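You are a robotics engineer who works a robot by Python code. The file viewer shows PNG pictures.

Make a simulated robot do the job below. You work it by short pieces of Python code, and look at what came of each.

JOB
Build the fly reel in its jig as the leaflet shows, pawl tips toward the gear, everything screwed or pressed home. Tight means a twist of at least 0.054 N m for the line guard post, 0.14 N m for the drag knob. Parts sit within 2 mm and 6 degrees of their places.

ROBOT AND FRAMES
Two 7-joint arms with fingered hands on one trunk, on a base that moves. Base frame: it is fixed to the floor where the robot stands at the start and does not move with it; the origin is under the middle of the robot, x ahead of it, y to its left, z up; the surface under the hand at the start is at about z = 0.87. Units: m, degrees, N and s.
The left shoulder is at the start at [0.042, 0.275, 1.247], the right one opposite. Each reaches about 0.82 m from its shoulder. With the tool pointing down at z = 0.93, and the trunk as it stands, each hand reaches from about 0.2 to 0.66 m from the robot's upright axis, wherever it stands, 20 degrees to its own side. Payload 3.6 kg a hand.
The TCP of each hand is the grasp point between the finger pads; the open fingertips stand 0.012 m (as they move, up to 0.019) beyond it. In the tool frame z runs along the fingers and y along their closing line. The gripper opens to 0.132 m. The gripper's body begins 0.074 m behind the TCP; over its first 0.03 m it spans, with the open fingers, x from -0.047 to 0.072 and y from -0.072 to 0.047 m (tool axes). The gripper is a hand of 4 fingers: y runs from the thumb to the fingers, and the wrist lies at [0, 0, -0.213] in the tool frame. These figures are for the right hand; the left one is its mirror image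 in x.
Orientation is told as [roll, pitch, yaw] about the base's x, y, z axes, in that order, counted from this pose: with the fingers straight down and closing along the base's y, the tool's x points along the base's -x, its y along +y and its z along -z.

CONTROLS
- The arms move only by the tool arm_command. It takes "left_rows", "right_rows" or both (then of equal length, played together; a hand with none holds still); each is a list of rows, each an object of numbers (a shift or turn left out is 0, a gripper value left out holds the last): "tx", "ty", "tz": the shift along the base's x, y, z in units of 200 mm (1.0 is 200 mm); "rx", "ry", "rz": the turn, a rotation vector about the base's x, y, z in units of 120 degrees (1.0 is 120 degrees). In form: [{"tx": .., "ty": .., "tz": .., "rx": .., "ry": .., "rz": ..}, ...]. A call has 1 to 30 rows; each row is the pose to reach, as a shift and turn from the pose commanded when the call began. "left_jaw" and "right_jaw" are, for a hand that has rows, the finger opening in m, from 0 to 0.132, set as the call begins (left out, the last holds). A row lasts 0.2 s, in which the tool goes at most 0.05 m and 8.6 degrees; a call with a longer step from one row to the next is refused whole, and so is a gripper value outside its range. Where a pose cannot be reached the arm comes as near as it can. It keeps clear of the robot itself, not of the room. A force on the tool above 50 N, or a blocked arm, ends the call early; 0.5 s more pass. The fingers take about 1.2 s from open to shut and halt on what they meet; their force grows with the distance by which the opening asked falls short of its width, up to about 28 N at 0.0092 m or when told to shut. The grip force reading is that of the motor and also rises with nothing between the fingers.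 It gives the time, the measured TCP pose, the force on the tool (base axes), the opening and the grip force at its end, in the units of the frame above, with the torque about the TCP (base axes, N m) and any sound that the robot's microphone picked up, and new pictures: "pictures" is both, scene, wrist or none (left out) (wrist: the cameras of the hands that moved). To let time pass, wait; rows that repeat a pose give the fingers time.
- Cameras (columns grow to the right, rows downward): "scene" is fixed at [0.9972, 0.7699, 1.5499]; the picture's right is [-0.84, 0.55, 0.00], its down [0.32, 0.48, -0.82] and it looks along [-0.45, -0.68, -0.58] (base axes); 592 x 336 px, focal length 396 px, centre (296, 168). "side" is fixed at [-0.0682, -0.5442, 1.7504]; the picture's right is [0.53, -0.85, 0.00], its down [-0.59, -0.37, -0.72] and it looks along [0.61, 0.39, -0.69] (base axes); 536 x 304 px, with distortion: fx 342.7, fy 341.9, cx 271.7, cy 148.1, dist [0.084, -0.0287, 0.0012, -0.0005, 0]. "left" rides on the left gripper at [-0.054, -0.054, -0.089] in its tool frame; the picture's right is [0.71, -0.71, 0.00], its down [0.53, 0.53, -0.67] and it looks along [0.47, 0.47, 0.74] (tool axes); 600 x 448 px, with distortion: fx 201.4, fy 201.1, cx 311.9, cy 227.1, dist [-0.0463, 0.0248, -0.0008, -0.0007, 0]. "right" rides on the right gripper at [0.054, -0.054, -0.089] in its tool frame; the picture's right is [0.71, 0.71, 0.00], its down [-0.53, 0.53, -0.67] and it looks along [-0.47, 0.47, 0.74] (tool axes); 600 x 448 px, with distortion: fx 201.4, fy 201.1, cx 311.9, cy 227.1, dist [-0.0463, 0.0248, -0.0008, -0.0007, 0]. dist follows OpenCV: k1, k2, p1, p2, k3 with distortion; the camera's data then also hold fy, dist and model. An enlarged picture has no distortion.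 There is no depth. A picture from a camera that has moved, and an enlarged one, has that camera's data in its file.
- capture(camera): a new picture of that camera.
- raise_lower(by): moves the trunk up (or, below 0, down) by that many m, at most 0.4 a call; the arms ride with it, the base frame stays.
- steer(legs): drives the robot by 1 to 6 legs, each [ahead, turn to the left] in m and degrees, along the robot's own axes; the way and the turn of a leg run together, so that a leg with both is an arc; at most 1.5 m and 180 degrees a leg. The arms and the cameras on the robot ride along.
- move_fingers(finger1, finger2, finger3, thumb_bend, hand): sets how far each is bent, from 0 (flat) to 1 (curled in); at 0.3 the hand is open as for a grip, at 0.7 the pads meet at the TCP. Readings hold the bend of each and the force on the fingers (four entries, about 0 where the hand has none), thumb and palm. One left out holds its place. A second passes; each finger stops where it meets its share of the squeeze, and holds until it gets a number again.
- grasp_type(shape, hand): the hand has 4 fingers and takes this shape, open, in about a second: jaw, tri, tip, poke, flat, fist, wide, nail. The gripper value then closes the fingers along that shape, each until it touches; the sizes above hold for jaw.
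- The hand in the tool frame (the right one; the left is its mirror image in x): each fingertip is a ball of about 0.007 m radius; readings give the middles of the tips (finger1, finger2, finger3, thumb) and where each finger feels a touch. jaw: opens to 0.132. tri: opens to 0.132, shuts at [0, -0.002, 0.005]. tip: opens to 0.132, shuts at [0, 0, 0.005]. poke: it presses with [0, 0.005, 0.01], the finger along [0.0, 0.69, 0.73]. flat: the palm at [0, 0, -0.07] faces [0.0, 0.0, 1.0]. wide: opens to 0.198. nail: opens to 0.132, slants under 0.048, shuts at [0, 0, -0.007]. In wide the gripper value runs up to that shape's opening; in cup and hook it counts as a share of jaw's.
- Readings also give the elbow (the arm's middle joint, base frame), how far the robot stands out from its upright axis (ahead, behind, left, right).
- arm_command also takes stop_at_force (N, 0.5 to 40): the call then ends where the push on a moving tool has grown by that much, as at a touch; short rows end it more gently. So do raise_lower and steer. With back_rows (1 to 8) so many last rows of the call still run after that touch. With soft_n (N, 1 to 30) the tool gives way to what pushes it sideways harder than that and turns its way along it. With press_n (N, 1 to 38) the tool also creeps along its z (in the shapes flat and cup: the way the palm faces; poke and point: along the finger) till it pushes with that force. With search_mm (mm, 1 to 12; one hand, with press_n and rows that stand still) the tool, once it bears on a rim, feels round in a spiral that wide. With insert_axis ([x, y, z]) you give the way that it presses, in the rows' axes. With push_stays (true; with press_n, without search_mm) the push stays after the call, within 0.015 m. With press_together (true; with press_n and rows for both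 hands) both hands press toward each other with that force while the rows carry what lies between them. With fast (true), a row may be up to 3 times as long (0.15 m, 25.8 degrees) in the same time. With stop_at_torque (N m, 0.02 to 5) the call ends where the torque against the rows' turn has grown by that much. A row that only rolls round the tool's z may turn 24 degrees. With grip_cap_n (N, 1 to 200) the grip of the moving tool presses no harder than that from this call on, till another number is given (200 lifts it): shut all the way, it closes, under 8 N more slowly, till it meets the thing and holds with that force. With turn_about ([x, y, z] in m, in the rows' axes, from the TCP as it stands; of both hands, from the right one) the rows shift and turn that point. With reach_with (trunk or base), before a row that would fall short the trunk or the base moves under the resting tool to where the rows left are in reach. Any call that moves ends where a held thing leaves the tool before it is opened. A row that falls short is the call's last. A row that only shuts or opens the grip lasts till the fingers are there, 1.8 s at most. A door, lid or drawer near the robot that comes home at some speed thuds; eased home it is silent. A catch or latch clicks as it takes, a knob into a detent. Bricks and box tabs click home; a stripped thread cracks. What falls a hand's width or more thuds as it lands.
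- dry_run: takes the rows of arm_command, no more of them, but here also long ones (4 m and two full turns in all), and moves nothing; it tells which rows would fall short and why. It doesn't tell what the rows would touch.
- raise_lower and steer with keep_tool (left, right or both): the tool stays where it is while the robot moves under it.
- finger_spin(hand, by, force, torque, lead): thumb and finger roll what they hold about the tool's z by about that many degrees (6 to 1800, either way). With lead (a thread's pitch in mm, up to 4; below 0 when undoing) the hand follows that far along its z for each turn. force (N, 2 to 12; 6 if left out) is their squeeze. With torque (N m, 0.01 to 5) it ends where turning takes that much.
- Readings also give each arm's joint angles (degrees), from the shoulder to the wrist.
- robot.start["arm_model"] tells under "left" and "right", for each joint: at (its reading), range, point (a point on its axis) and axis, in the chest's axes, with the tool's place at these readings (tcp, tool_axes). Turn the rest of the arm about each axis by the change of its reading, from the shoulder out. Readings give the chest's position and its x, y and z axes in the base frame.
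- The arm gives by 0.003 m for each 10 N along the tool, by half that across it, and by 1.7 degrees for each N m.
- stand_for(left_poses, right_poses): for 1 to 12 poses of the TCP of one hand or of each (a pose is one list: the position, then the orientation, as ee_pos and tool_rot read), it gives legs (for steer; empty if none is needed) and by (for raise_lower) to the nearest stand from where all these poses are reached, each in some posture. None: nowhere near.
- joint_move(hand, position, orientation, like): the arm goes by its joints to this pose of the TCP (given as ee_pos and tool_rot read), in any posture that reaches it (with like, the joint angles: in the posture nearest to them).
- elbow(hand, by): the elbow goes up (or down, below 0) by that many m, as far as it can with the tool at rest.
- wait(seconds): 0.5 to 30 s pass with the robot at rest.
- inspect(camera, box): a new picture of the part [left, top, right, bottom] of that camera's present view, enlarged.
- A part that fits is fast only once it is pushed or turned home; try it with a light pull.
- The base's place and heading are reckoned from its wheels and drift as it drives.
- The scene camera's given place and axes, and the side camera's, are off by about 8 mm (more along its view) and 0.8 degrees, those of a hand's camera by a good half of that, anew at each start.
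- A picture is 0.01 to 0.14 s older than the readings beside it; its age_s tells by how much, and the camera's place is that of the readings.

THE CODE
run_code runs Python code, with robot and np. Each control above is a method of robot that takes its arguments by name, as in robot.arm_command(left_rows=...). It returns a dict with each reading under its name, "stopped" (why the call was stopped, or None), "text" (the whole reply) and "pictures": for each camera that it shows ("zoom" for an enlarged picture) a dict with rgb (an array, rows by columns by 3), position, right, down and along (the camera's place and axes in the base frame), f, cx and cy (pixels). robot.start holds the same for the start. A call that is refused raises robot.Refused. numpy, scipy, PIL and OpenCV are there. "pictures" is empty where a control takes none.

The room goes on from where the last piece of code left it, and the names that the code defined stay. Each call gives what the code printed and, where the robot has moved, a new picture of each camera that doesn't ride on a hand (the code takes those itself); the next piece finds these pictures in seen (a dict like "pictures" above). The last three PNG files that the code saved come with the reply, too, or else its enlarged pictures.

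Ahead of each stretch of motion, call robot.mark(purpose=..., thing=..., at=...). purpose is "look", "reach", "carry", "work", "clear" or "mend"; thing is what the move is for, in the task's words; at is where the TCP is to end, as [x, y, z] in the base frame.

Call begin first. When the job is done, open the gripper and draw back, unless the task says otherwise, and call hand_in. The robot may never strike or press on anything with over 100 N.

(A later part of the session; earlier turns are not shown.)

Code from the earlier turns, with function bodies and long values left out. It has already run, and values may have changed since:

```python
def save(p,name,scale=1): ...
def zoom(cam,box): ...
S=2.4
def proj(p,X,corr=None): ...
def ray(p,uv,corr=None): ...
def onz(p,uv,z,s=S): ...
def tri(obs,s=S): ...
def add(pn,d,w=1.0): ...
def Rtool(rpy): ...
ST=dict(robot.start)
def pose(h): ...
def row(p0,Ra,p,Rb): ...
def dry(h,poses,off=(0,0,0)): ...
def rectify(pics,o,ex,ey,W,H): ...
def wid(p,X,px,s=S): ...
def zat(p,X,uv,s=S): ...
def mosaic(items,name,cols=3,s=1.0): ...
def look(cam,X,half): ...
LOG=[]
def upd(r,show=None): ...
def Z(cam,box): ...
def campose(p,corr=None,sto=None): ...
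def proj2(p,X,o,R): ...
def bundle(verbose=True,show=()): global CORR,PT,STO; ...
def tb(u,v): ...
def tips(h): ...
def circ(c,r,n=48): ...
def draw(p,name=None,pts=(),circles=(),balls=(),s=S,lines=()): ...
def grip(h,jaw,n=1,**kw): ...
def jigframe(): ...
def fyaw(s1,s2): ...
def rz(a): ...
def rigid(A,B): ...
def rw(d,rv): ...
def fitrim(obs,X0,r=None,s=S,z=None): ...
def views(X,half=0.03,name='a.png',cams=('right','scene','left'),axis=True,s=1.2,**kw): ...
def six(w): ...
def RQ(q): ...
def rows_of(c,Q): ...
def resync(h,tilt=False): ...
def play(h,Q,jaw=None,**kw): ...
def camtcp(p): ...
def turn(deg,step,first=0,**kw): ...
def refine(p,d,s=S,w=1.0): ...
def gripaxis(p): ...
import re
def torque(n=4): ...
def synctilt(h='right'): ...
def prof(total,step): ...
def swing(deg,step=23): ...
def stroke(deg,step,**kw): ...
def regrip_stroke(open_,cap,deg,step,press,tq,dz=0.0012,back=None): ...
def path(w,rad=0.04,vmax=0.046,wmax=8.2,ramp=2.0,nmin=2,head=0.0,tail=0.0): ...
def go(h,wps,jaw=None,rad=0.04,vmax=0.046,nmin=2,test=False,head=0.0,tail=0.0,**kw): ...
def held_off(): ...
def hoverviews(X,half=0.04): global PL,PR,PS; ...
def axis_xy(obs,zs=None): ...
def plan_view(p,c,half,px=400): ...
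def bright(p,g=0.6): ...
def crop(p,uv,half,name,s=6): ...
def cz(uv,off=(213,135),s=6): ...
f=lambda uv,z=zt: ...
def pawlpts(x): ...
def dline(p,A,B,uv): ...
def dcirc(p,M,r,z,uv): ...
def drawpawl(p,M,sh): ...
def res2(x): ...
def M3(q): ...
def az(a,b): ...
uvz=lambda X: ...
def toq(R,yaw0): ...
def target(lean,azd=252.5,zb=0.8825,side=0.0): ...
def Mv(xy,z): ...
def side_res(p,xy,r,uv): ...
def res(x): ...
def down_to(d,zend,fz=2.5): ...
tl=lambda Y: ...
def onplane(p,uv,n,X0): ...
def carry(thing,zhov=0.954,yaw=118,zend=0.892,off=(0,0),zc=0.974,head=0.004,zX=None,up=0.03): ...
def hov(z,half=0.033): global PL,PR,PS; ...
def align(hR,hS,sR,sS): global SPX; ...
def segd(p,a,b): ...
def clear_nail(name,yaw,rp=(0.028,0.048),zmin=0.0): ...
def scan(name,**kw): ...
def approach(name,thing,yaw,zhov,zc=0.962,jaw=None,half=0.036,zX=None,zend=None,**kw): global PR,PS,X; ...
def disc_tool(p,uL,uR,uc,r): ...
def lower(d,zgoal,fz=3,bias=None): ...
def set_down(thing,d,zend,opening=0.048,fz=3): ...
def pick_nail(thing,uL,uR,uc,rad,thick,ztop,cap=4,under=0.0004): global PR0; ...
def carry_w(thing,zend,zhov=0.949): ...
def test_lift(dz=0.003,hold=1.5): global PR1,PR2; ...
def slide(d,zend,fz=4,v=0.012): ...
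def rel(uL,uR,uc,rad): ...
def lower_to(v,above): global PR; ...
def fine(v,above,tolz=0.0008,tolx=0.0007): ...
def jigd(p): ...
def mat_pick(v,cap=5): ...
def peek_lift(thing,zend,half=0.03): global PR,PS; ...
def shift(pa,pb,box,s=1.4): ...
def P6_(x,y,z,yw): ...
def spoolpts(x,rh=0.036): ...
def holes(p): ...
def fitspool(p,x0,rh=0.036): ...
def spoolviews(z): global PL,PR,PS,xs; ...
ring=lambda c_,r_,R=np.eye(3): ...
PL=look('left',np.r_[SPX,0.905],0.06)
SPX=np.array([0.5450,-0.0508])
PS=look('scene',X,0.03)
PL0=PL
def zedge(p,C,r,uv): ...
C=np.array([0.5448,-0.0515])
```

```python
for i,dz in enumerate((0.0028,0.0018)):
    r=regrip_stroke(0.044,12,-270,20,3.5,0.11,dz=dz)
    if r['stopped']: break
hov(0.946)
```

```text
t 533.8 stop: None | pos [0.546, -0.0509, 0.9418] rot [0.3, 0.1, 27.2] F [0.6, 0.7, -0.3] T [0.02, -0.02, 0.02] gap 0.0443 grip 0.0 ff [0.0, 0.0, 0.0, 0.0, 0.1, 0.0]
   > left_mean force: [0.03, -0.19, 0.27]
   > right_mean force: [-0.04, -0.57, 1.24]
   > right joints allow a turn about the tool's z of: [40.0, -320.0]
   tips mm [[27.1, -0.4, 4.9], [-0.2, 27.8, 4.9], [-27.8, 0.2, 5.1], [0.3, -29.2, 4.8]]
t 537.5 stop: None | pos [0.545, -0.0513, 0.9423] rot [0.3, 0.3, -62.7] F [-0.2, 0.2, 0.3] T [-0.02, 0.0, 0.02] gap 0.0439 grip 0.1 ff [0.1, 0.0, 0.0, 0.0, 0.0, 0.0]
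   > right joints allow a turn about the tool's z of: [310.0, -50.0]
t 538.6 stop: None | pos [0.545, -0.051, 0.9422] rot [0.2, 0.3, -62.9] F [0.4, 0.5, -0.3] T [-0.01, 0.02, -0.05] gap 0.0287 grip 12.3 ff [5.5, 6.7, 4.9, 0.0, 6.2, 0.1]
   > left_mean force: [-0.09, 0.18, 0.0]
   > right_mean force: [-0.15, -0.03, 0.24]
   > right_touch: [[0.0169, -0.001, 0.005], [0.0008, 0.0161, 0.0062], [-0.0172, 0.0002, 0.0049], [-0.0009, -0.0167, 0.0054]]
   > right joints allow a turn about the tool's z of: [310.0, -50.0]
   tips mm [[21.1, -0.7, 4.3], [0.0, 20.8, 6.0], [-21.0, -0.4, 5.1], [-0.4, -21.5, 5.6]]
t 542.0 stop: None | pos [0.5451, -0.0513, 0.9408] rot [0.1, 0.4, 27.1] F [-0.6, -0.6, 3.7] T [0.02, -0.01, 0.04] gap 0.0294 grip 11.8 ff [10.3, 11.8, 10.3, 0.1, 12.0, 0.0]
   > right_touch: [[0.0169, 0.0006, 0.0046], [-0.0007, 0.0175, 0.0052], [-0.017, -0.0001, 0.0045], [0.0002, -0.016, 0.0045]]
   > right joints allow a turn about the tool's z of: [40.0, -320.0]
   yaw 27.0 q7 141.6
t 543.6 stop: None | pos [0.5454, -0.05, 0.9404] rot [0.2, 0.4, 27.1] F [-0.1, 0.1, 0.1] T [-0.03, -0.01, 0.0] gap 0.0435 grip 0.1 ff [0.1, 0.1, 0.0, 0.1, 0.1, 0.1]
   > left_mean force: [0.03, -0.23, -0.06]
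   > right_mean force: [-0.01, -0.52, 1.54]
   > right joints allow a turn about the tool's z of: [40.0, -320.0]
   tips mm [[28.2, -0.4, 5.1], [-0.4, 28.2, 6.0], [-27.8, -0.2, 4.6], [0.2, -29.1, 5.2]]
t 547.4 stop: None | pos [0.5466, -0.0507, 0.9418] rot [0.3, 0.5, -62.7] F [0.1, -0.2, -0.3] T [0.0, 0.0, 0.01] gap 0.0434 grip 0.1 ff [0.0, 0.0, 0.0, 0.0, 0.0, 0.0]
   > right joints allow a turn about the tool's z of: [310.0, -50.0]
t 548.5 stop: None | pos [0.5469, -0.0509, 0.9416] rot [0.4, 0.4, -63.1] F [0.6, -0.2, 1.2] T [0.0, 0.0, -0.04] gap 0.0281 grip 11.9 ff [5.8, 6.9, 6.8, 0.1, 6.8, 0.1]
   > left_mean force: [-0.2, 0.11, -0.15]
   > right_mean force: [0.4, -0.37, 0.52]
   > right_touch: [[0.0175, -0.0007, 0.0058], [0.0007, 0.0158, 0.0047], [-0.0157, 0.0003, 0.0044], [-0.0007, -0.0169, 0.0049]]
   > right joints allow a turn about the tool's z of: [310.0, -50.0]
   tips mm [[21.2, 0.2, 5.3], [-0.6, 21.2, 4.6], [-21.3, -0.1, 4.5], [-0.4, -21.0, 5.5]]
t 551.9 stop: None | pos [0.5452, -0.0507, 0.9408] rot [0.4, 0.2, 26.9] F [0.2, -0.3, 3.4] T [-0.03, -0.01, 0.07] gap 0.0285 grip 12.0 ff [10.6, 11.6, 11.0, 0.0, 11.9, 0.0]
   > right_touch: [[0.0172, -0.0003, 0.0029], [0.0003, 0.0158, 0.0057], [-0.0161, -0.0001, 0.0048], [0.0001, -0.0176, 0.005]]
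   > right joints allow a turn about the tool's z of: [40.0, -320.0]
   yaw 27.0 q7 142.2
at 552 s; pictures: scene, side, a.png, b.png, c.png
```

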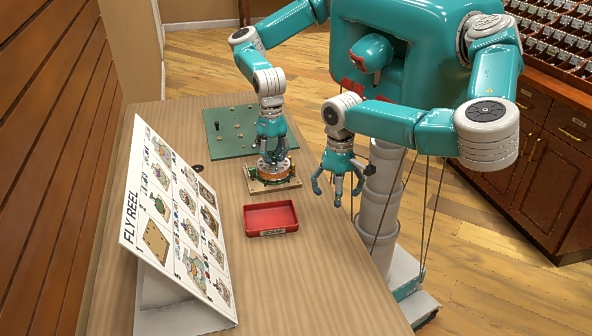

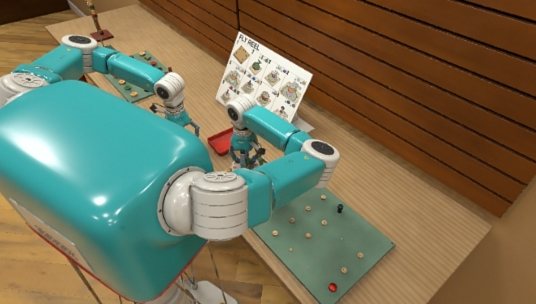

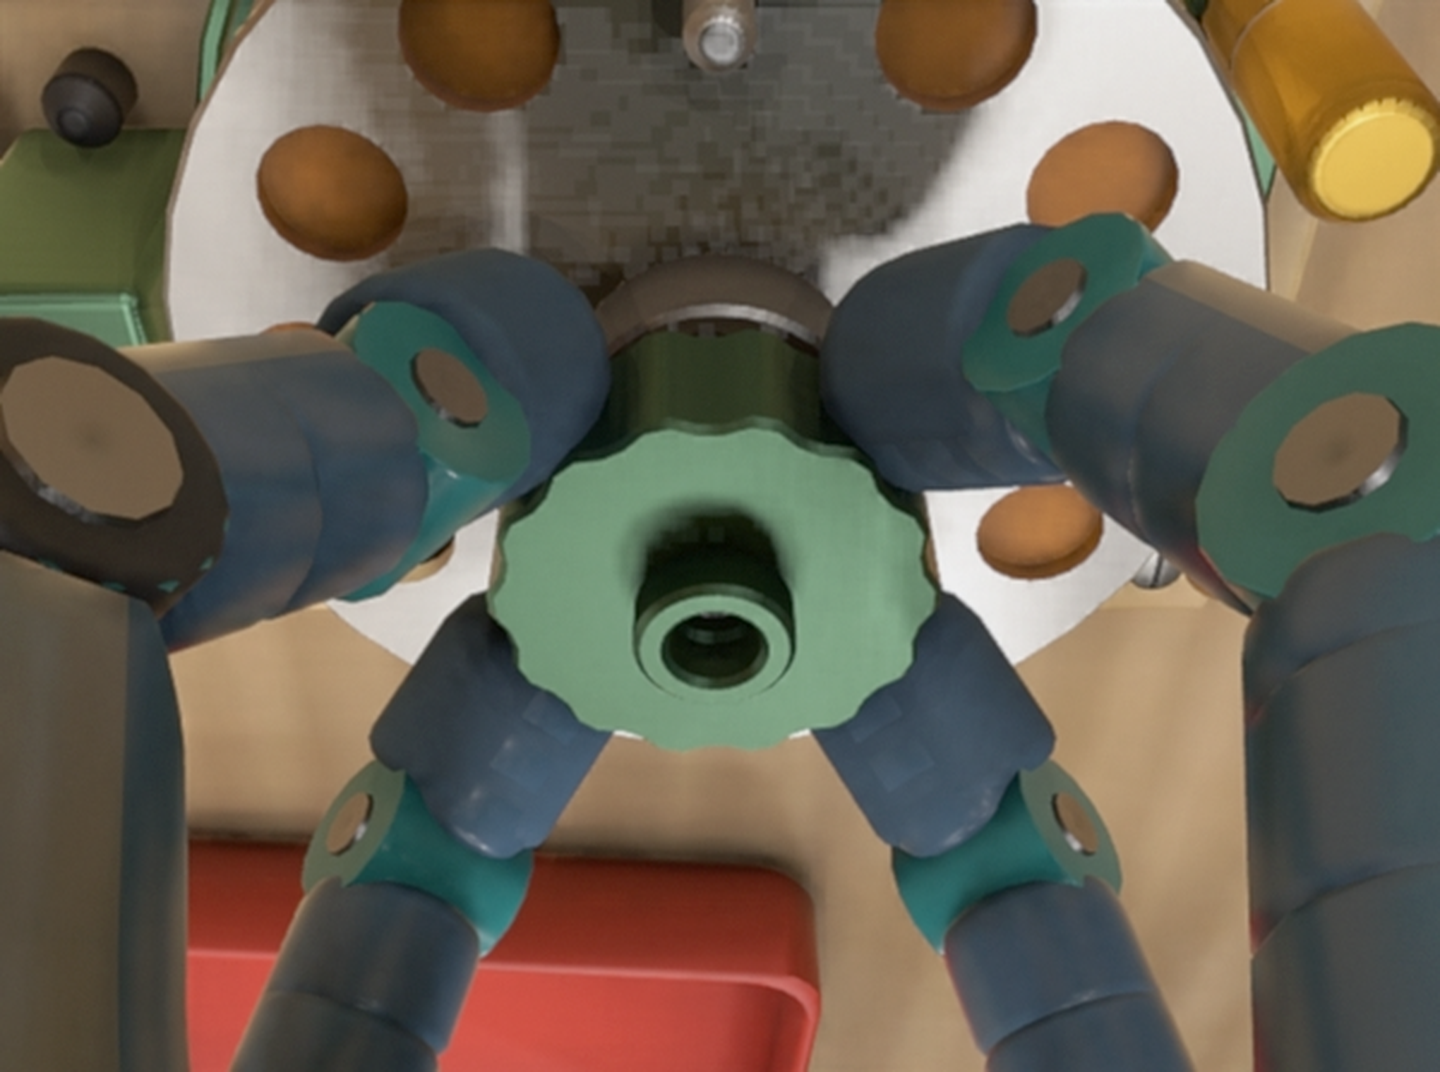

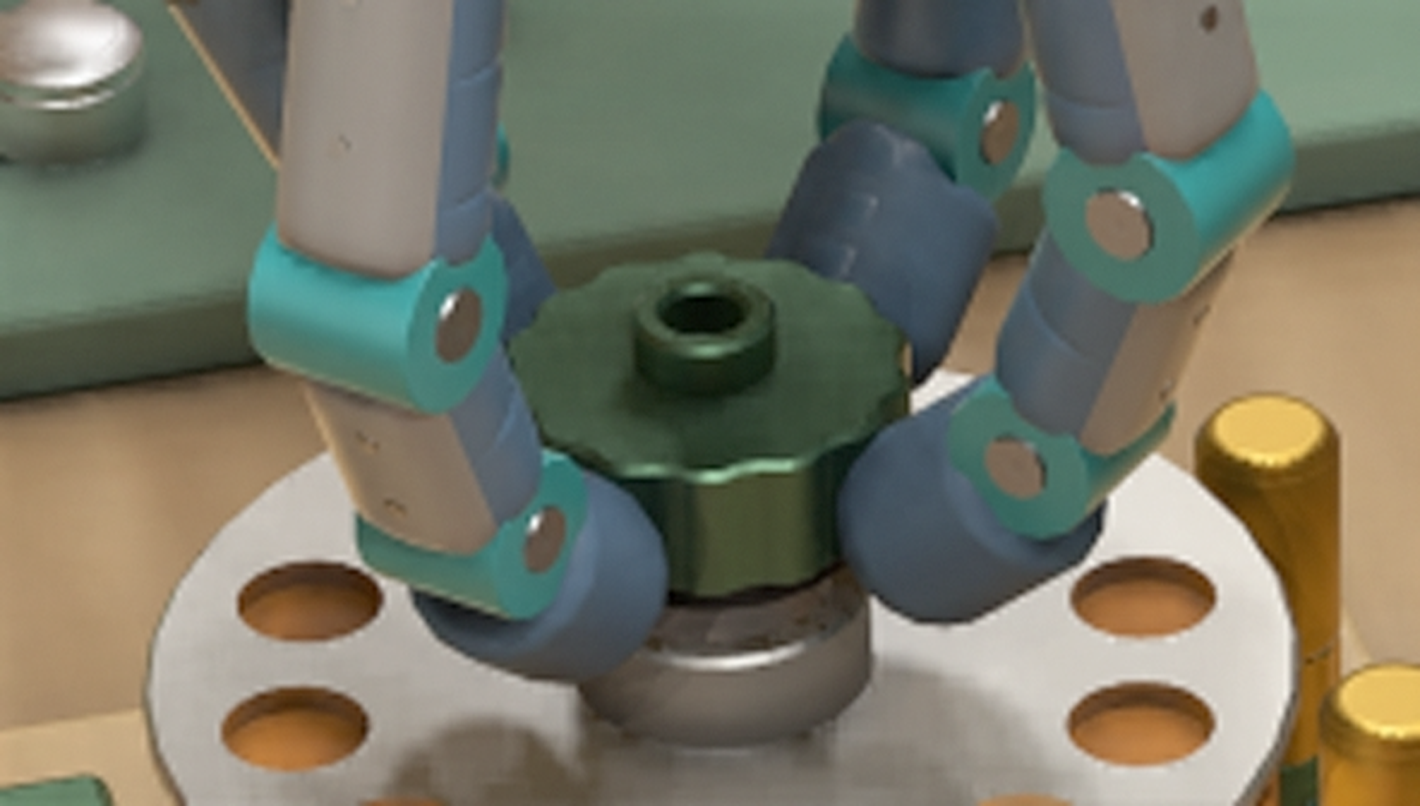

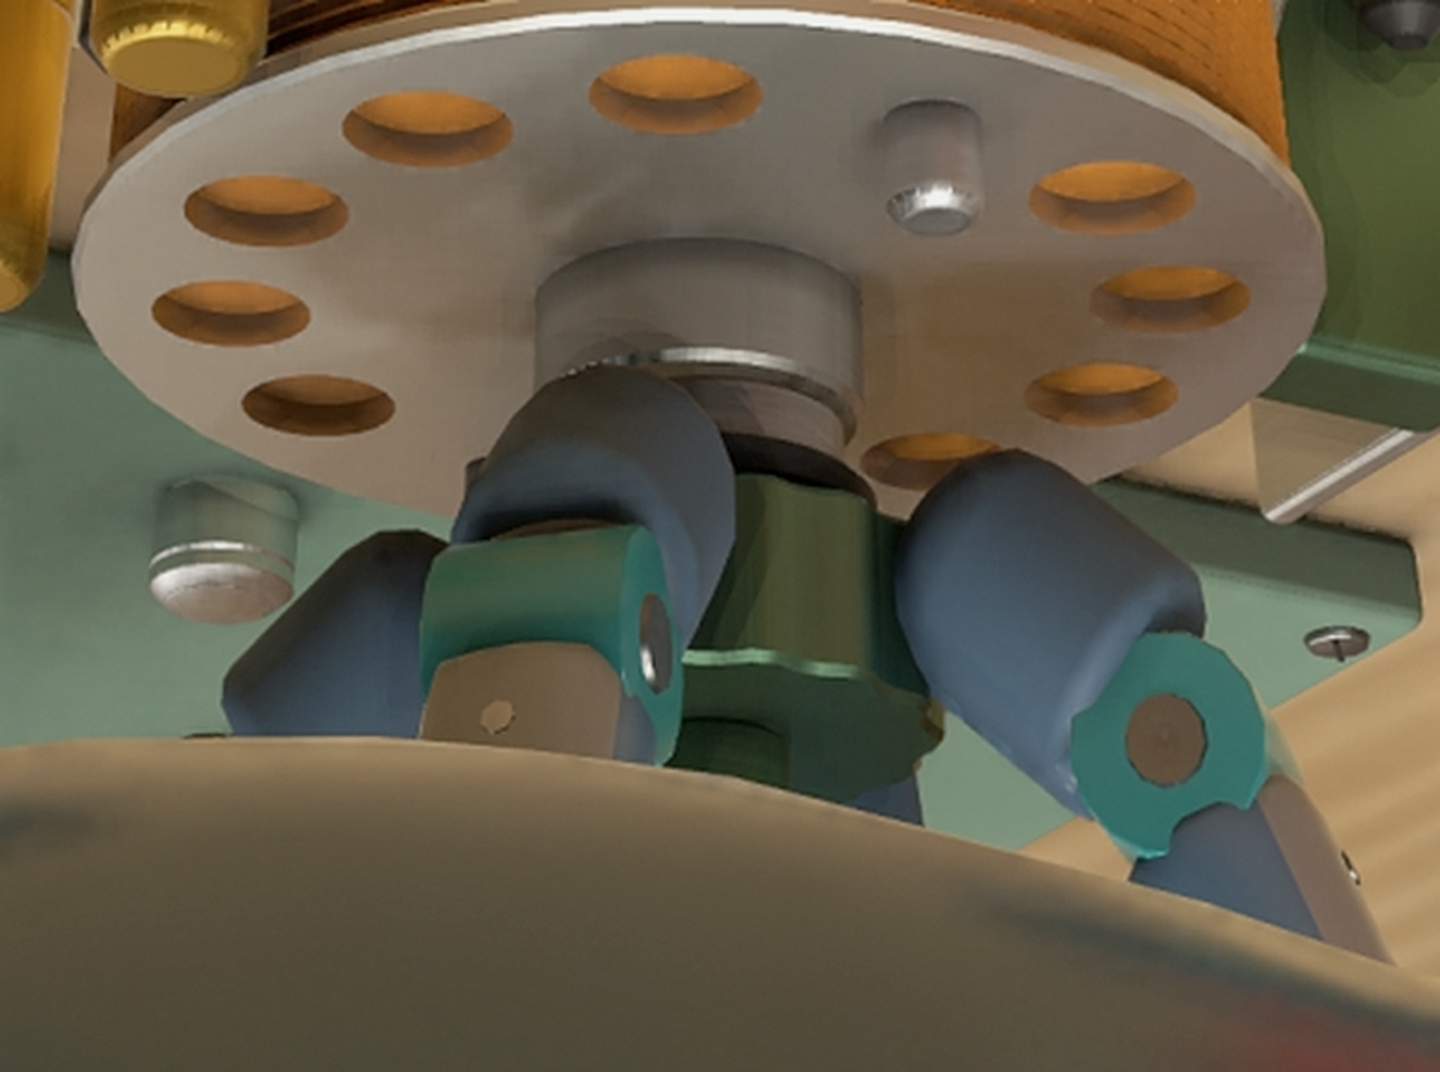

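```python
print('hub top',zedge(PL,C,0.0125,(700,349)),'washer bottom',zedge(PL,C,0.013,(745,435)),'knob bottom',zedge(PL,C,0.0168,(770,475)),'knob top',zedge(PL,C,0.0165,(770,661)))
for l in LOG:
    m=re.search(r'time: ([\d.]+)',l)
    if not m: continue
    g=lambda k:re.search(k+r': (.*)',l).group(1)
    try: T_=eval(g('right_ft_torque'))
    except: continue
    if float(m.group(1))<230 and abs(T_[2])>0.055 and 'right_shape: jaw' in l: print(m.group(1),g('right_tool_rot'),T_,g('right_finger_force'),[x for x in l.split('\n') if 'stopped' in x or 'sound' in x][:1])
```

```text
hub top 0.9218653224329234 washer bottom 0.9278842049940894 knob bottom 0.9318312124847836 knob top 0.9435870944613693
161.7 [0.3, 0.1, -137.3] [-0.04, -0.01, 0.06] 14.1 []
162.2 [0.3, 0.1, -137.3] [-0.04, -0.02, 0.09] 13.7 []
165.9 [0.1, -0.1, -152.0] [-0.02, -0.04, 0.09] 14.3 ['stopped in row 8 (right hand): the torque grew by the amount asked; the commanded pose is now the measured one']
166.4 [0.1, -0.1, -152.0] [0.0, 0.0, 0.13] 14.4 []
166.9 [0.1, -0.1, -152.0] [-0.06, 0.01, 0.15] 13.2 []
167.4 [0.1, -0.1, -152.0] [-0.02, -0.02, 0.11] 13.9 []
189.2 [0.3, 0.1, 116.6] [0.0, -0.01, 0.06] 14.1 []
at 552 s; pictures: none, as the robot has not moved
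```

```python
r=regrip_stroke(0.044,12,-270,13,3,0.13,dz=0.0022)
hov(0.946)
print('knob', )
```

```text
t 553.1 stop: None | pos [0.5465, -0.0513, 0.9369] rot [0.4, 0.1, 27.3] F [-0.2, 0.1, 0.2] T [-0.01, 0.02, 0.0] gap 0.043 grip 0.1 ff [0.0, 0.1, 0.0, 0.0, 0.0, 0.0]
   > left_mean force: [-0.03, 0.07, -0.12]
   > right_mean force: [0.31, 0.19, 1.71]
   > right joints allow a turn about the tool's z of: [40.0, -320.0]
   tips mm [[27.6, -0.6, 4.3], [0.1, 28.9, 5.9], [-27.8, -0.9, 5.9], [0.2, -28.6, 5.2]]
t 557.1 stop: None | pos [0.5453, -0.0511, 0.9404] rot [0.3, 0.2, -62.7] F [-0.7, 0.5, -0.4] T [0.0, 0.02, 0.01] gap 0.043 grip 0.0 ff [0.0, 0.1, 0.1, 0.0, 0.1, 0.0]
   > right joints allow a turn about the tool's z of: [310.0, -50.0]
t 558.2 stop: None | pos [0.5452, -0.0514, 0.9402] rot [0.3, 0.1, -62.9] F [0.5, -1.1, -0.4] T [-0.04, -0.02, -0.02] gap 0.0263 grip 11.9 ff [7.4, 8.1, 8.1, 0.1, 8.8, 0.0]
   > left_mean force: [0.2, -0.23, -0.32]
   > right_mean force: [-0.17, -0.04, 0.22]
   > right_touch: [[0.0168, -0.0008, 0.0053], [0.0007, 0.0165, 0.0055], [-0.0161, 0.0, 0.0066], [0.0002, -0.0177, 0.0062]]
   > right joints allow a turn about the tool's z of: [310.0, -50.0]
   tips mm [[20.8, -0.6, 5.5], [-0.4, 20.4, 5.9], [-20.9, 0.1, 7.0], [0.2, -21.0, 5.7]]
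t 560.7 stop: stopped in row 10 (right hand): the torque grew by the amount asked; the commanded pose is now the measured one | pos [0.5461, -0.0503, 0.9405] rot [0.1, -0.1, -161.8] F [0.5, -2.4, 2.4] T [-0.02, 0.0, -0.24] gap 0.0274 grip 12.1 ff [11.6, 13.6, 13.0, 0.1, 12.7, 0.0]
   > right_touch: [[0.0175, -0.0004, 0.005], [0.0003, 0.0176, 0.005], [-0.0155, 0.0, 0.0049], [0.0003, -0.0165, 0.006]]
   > right joints allow a turn about the tool's z of: [210.0, -140.0]
   > stopped in row 10 (right hand): the torque grew by the amount asked; the commanded pose is now the measured one
   yaw 198.2 q7 -24.5
knob
at 561 s; pictures: scene, side, a.png, b.png, c.png
```

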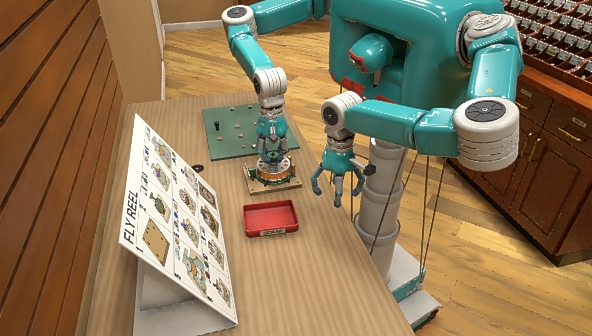

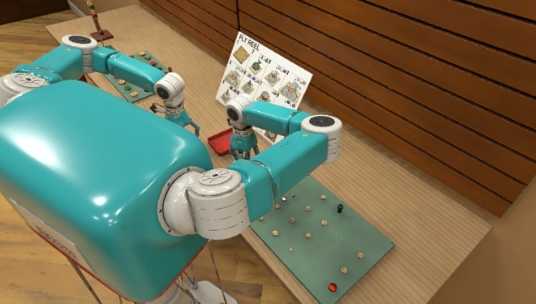

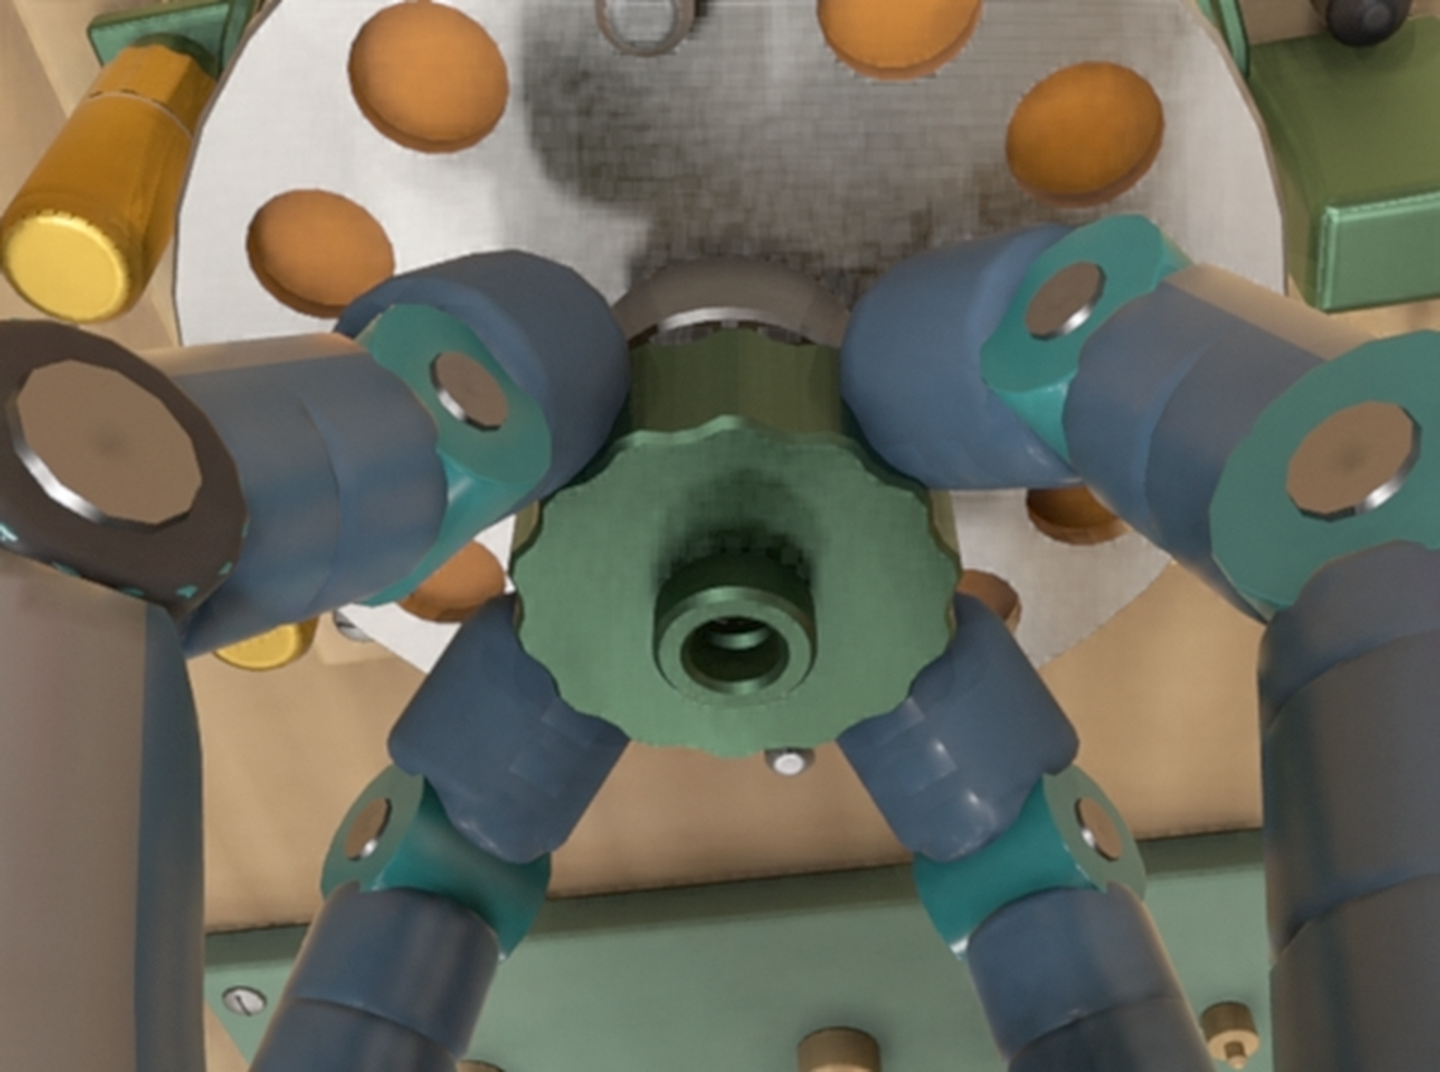

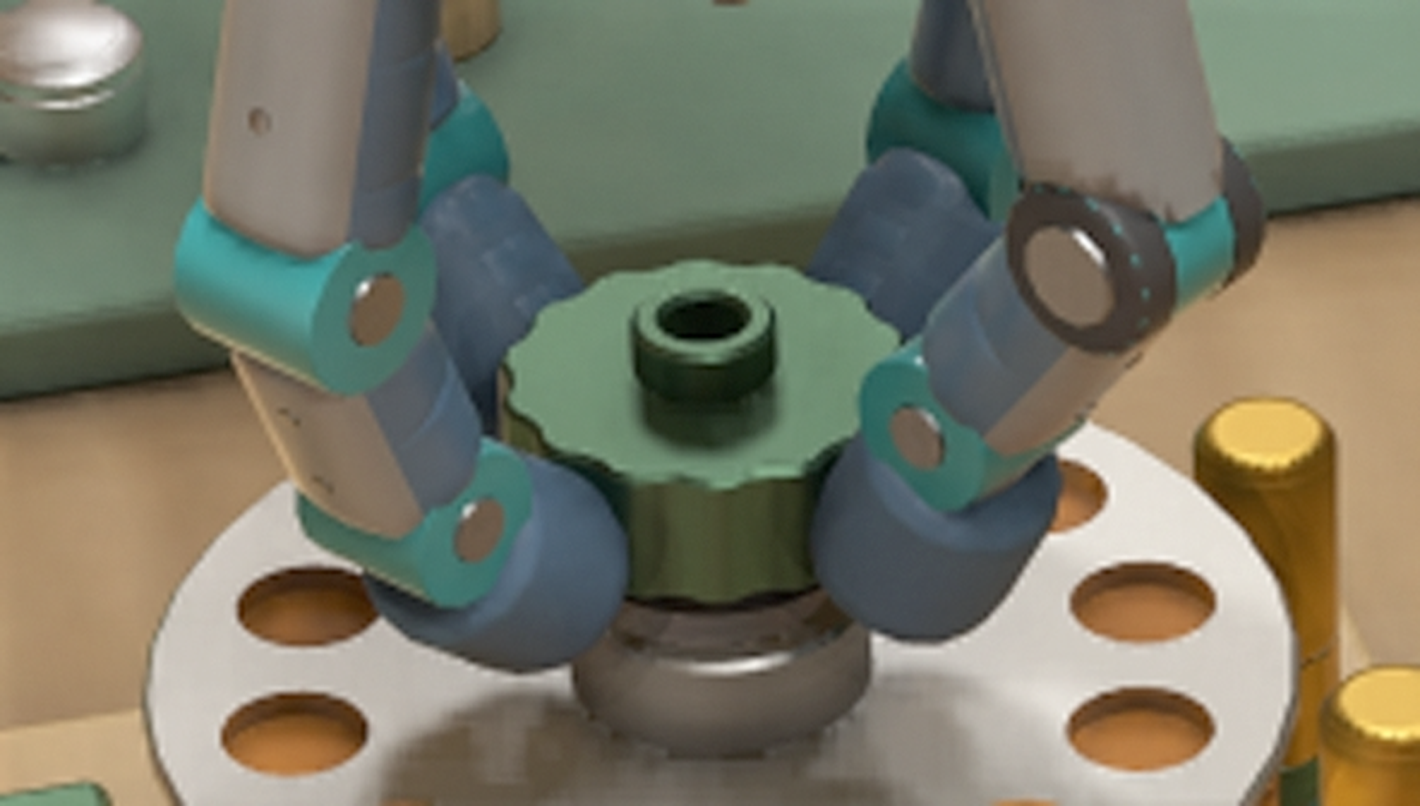

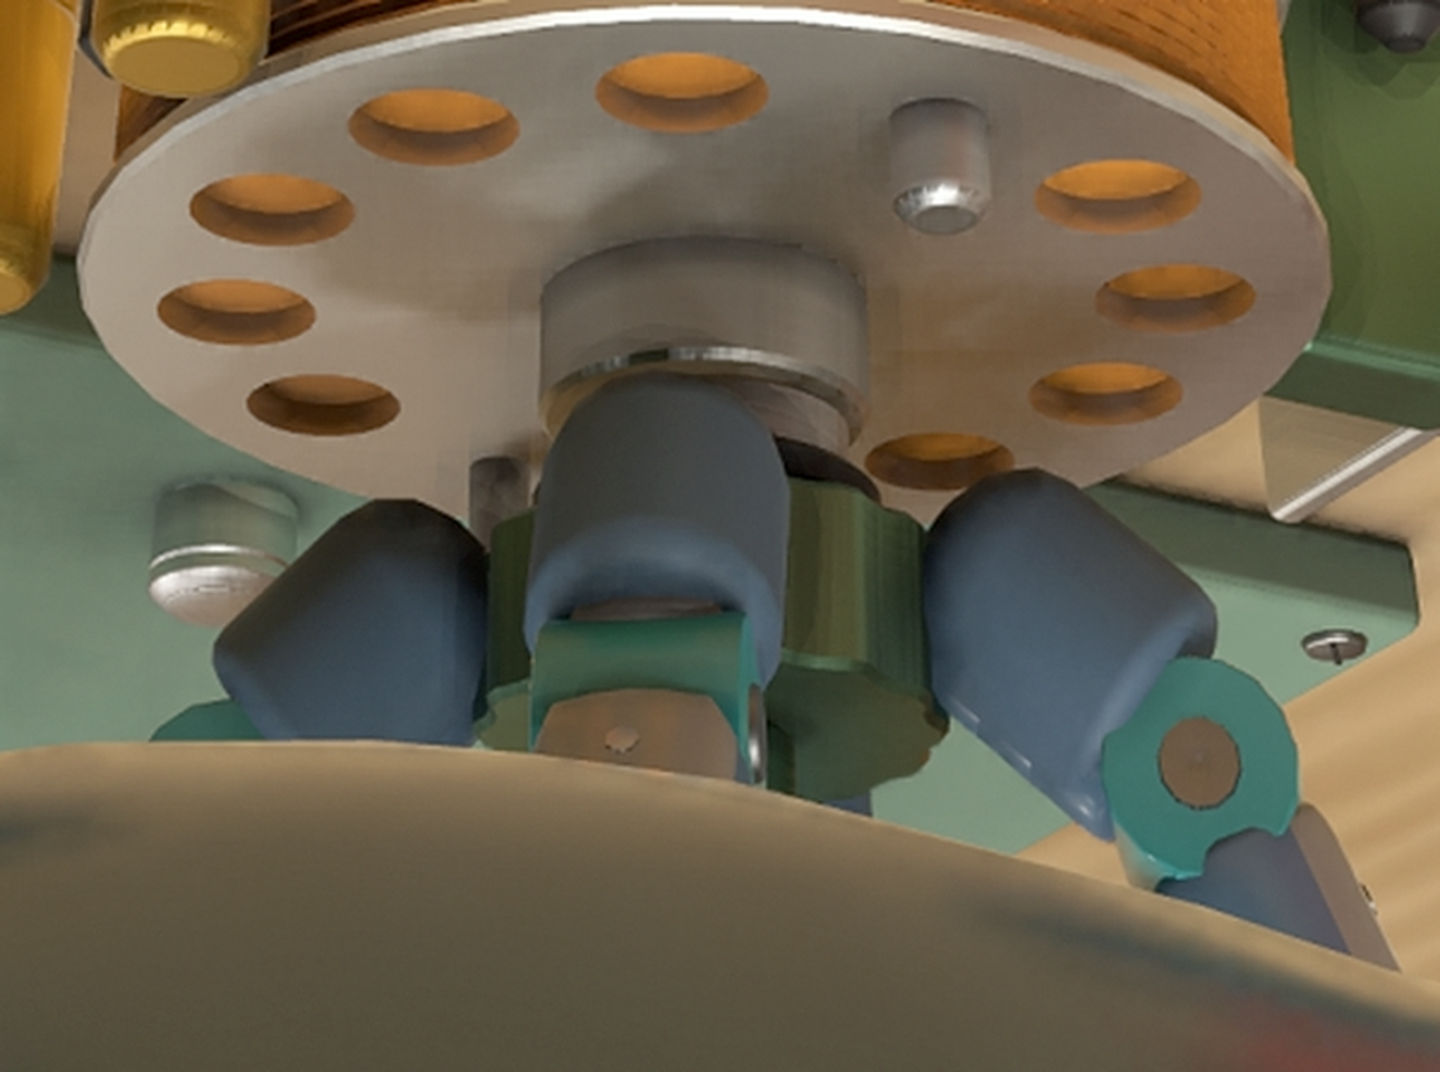

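```python
for i in range(8):
    r=turn(-4 if i<2 else -3,2)
    T_=ST['right_ft_torque'][2]
    if T_>0.17: break
T_=torque(3)
```

```text
t 561.4 stop: None | pos [0.5461, -0.0501, 0.9407] rot [0.1, -0.2, -165.4] F [0.0, -0.4, 0.7] T [0.02, 0.0, 0.03] gap 0.0274 grip 12.2 ff [11.2, 12.2, 12.0, 0.0, 12.4, 0.1]
   > right_touch: [[0.0174, 0.0002, 0.0054], [-0.0003, 0.0162, 0.0053], [-0.0162, -0.0005, 0.0054], [0.0012, -0.0162, 0.0047]]
   > right joints allow a turn about the tool's z of: [210.0, -150.0]
   yaw 194.2 q7 -20.9
t 562.0 stop: None | pos [0.5464, -0.0508, 0.9397] rot [-0.1, -0.3, -169.0] F [-0.1, 1.3, 1.7] T [0.04, 0.01, 0.3] gap 0.0274 grip 11.9 ff [11.1, 11.8, 11.6, 0.1, 12.9, 0.0]
   > right_touch: [[0.0169, -0.0003, 0.0049], [0.0001, 0.0157, 0.0056], [-0.0156, 0.0, 0.0048], [-0.0001, -0.0171, 0.0055]]
   > right joints allow a turn about the tool's z of: [210.0, -150.0]
   yaw 190.2 q7 -17.5
   Tz [0.22, 0.24, 0.25] mean [ 0.0033 -0.0067  0.2367] F [-0.1667  2.1433  2.2267]
at 564 s; pictures: scene, side
```

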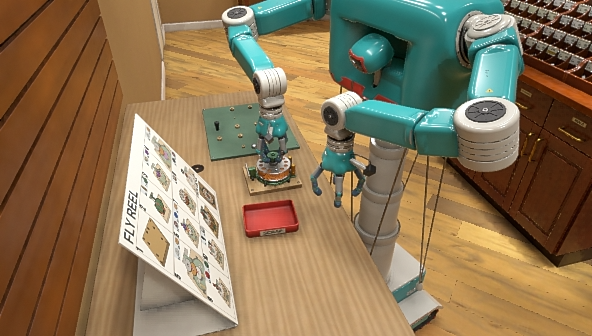

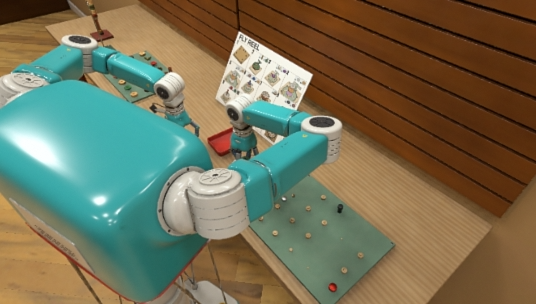

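```python
print([x for l in LOG[-60:] for x in l.split('\n') if 'sound' in x.lower() or 'crack' in x.lower() or 'click' in x.lower()])
robot.mark(purpose='clear',thing='drag knob',at=[SPX[0],SPX[1],0.968])
r=grip('right',0.048,grip_cap_n=200)
ims=[]
for nm in ('cap','cw','handle'):
    print(nm,PT[nm])
    Xc=PT[nm]-[0,0,0.004 if nm!='handle' else 0.014]
    ims+=[draw(bright(look('scene',Xc,0.014 if nm!='handle' else 0.022),0.8),s=1.3),draw(bright(look('side',Xc,0.016 if nm!='handle' else 0.022),0.8),s=1.3)]
mosaic(ims,'a.png',2)
PL=look('left',np.r_[SPX,0.932],0.024); save(bright(PL,0.7),'c.png',S)
save(bright(look('left',PT['cw'],0.014),0.8),'b.png',1.6)
scan('cap',rp=(0.015,0.048)); scan('cw',rp=(0.012,0.046))
```

```text
[]
t 564.7 stop: None | pos [0.5458, -0.0503, 0.9386] rot [0.1, -0.2, -169.5] F [0.1, -0.3, -0.1] T [-0.04, -0.01, -0.02] gap 0.0463 grip 0.1 ff [0.0, 0.0, 0.0, 0.1, 0.0, 0.1]
   > left_mean force: [-0.05, 0.0, -0.08]
   > right_mean force: [-0.26, 0.96, 1.2]
   > right joints allow a turn about the tool's z of: [210.0, -150.0]
   tips mm [[31.1, 0.9, 5.2], [-0.2, 30.9, 6.3], [-30.9, -0.1, 6.1], [-0.4, -30.8, 6.4]]
cap [ 0.345  -0.4667  0.8778]
cw [ 0.521  -0.2182  0.879 ]
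handle [ 0.5731 -0.3849  0.9   ]
cap 30:28 36:26 42:22 48:17 54:12 60:7 66:2 72:-2 78:-8 84:-6 90:-5 96:-1 102:3 108:8 114:13 120:18 126:23 132:27 138:26 144:20 150:15 156:9 162:4 168:1 174:-1 180:1 186:5 192:10 198:16 204:22
cw 30:4 36:-1 42:-9 48:-15 54:-8 60:-12 66:-15 72:-14 78:-14 84:-16 90:-12 96:-16 102:-8 108:-1 114:2 120:5 126:8 132:11 138:13 144:15 150:13 156:3 162:-6 168:-9 174:-1 180:9 186:12 192:10 198:8 204:6
at 565 s; pictures: scene, side, a.png, c.png, b.png
```

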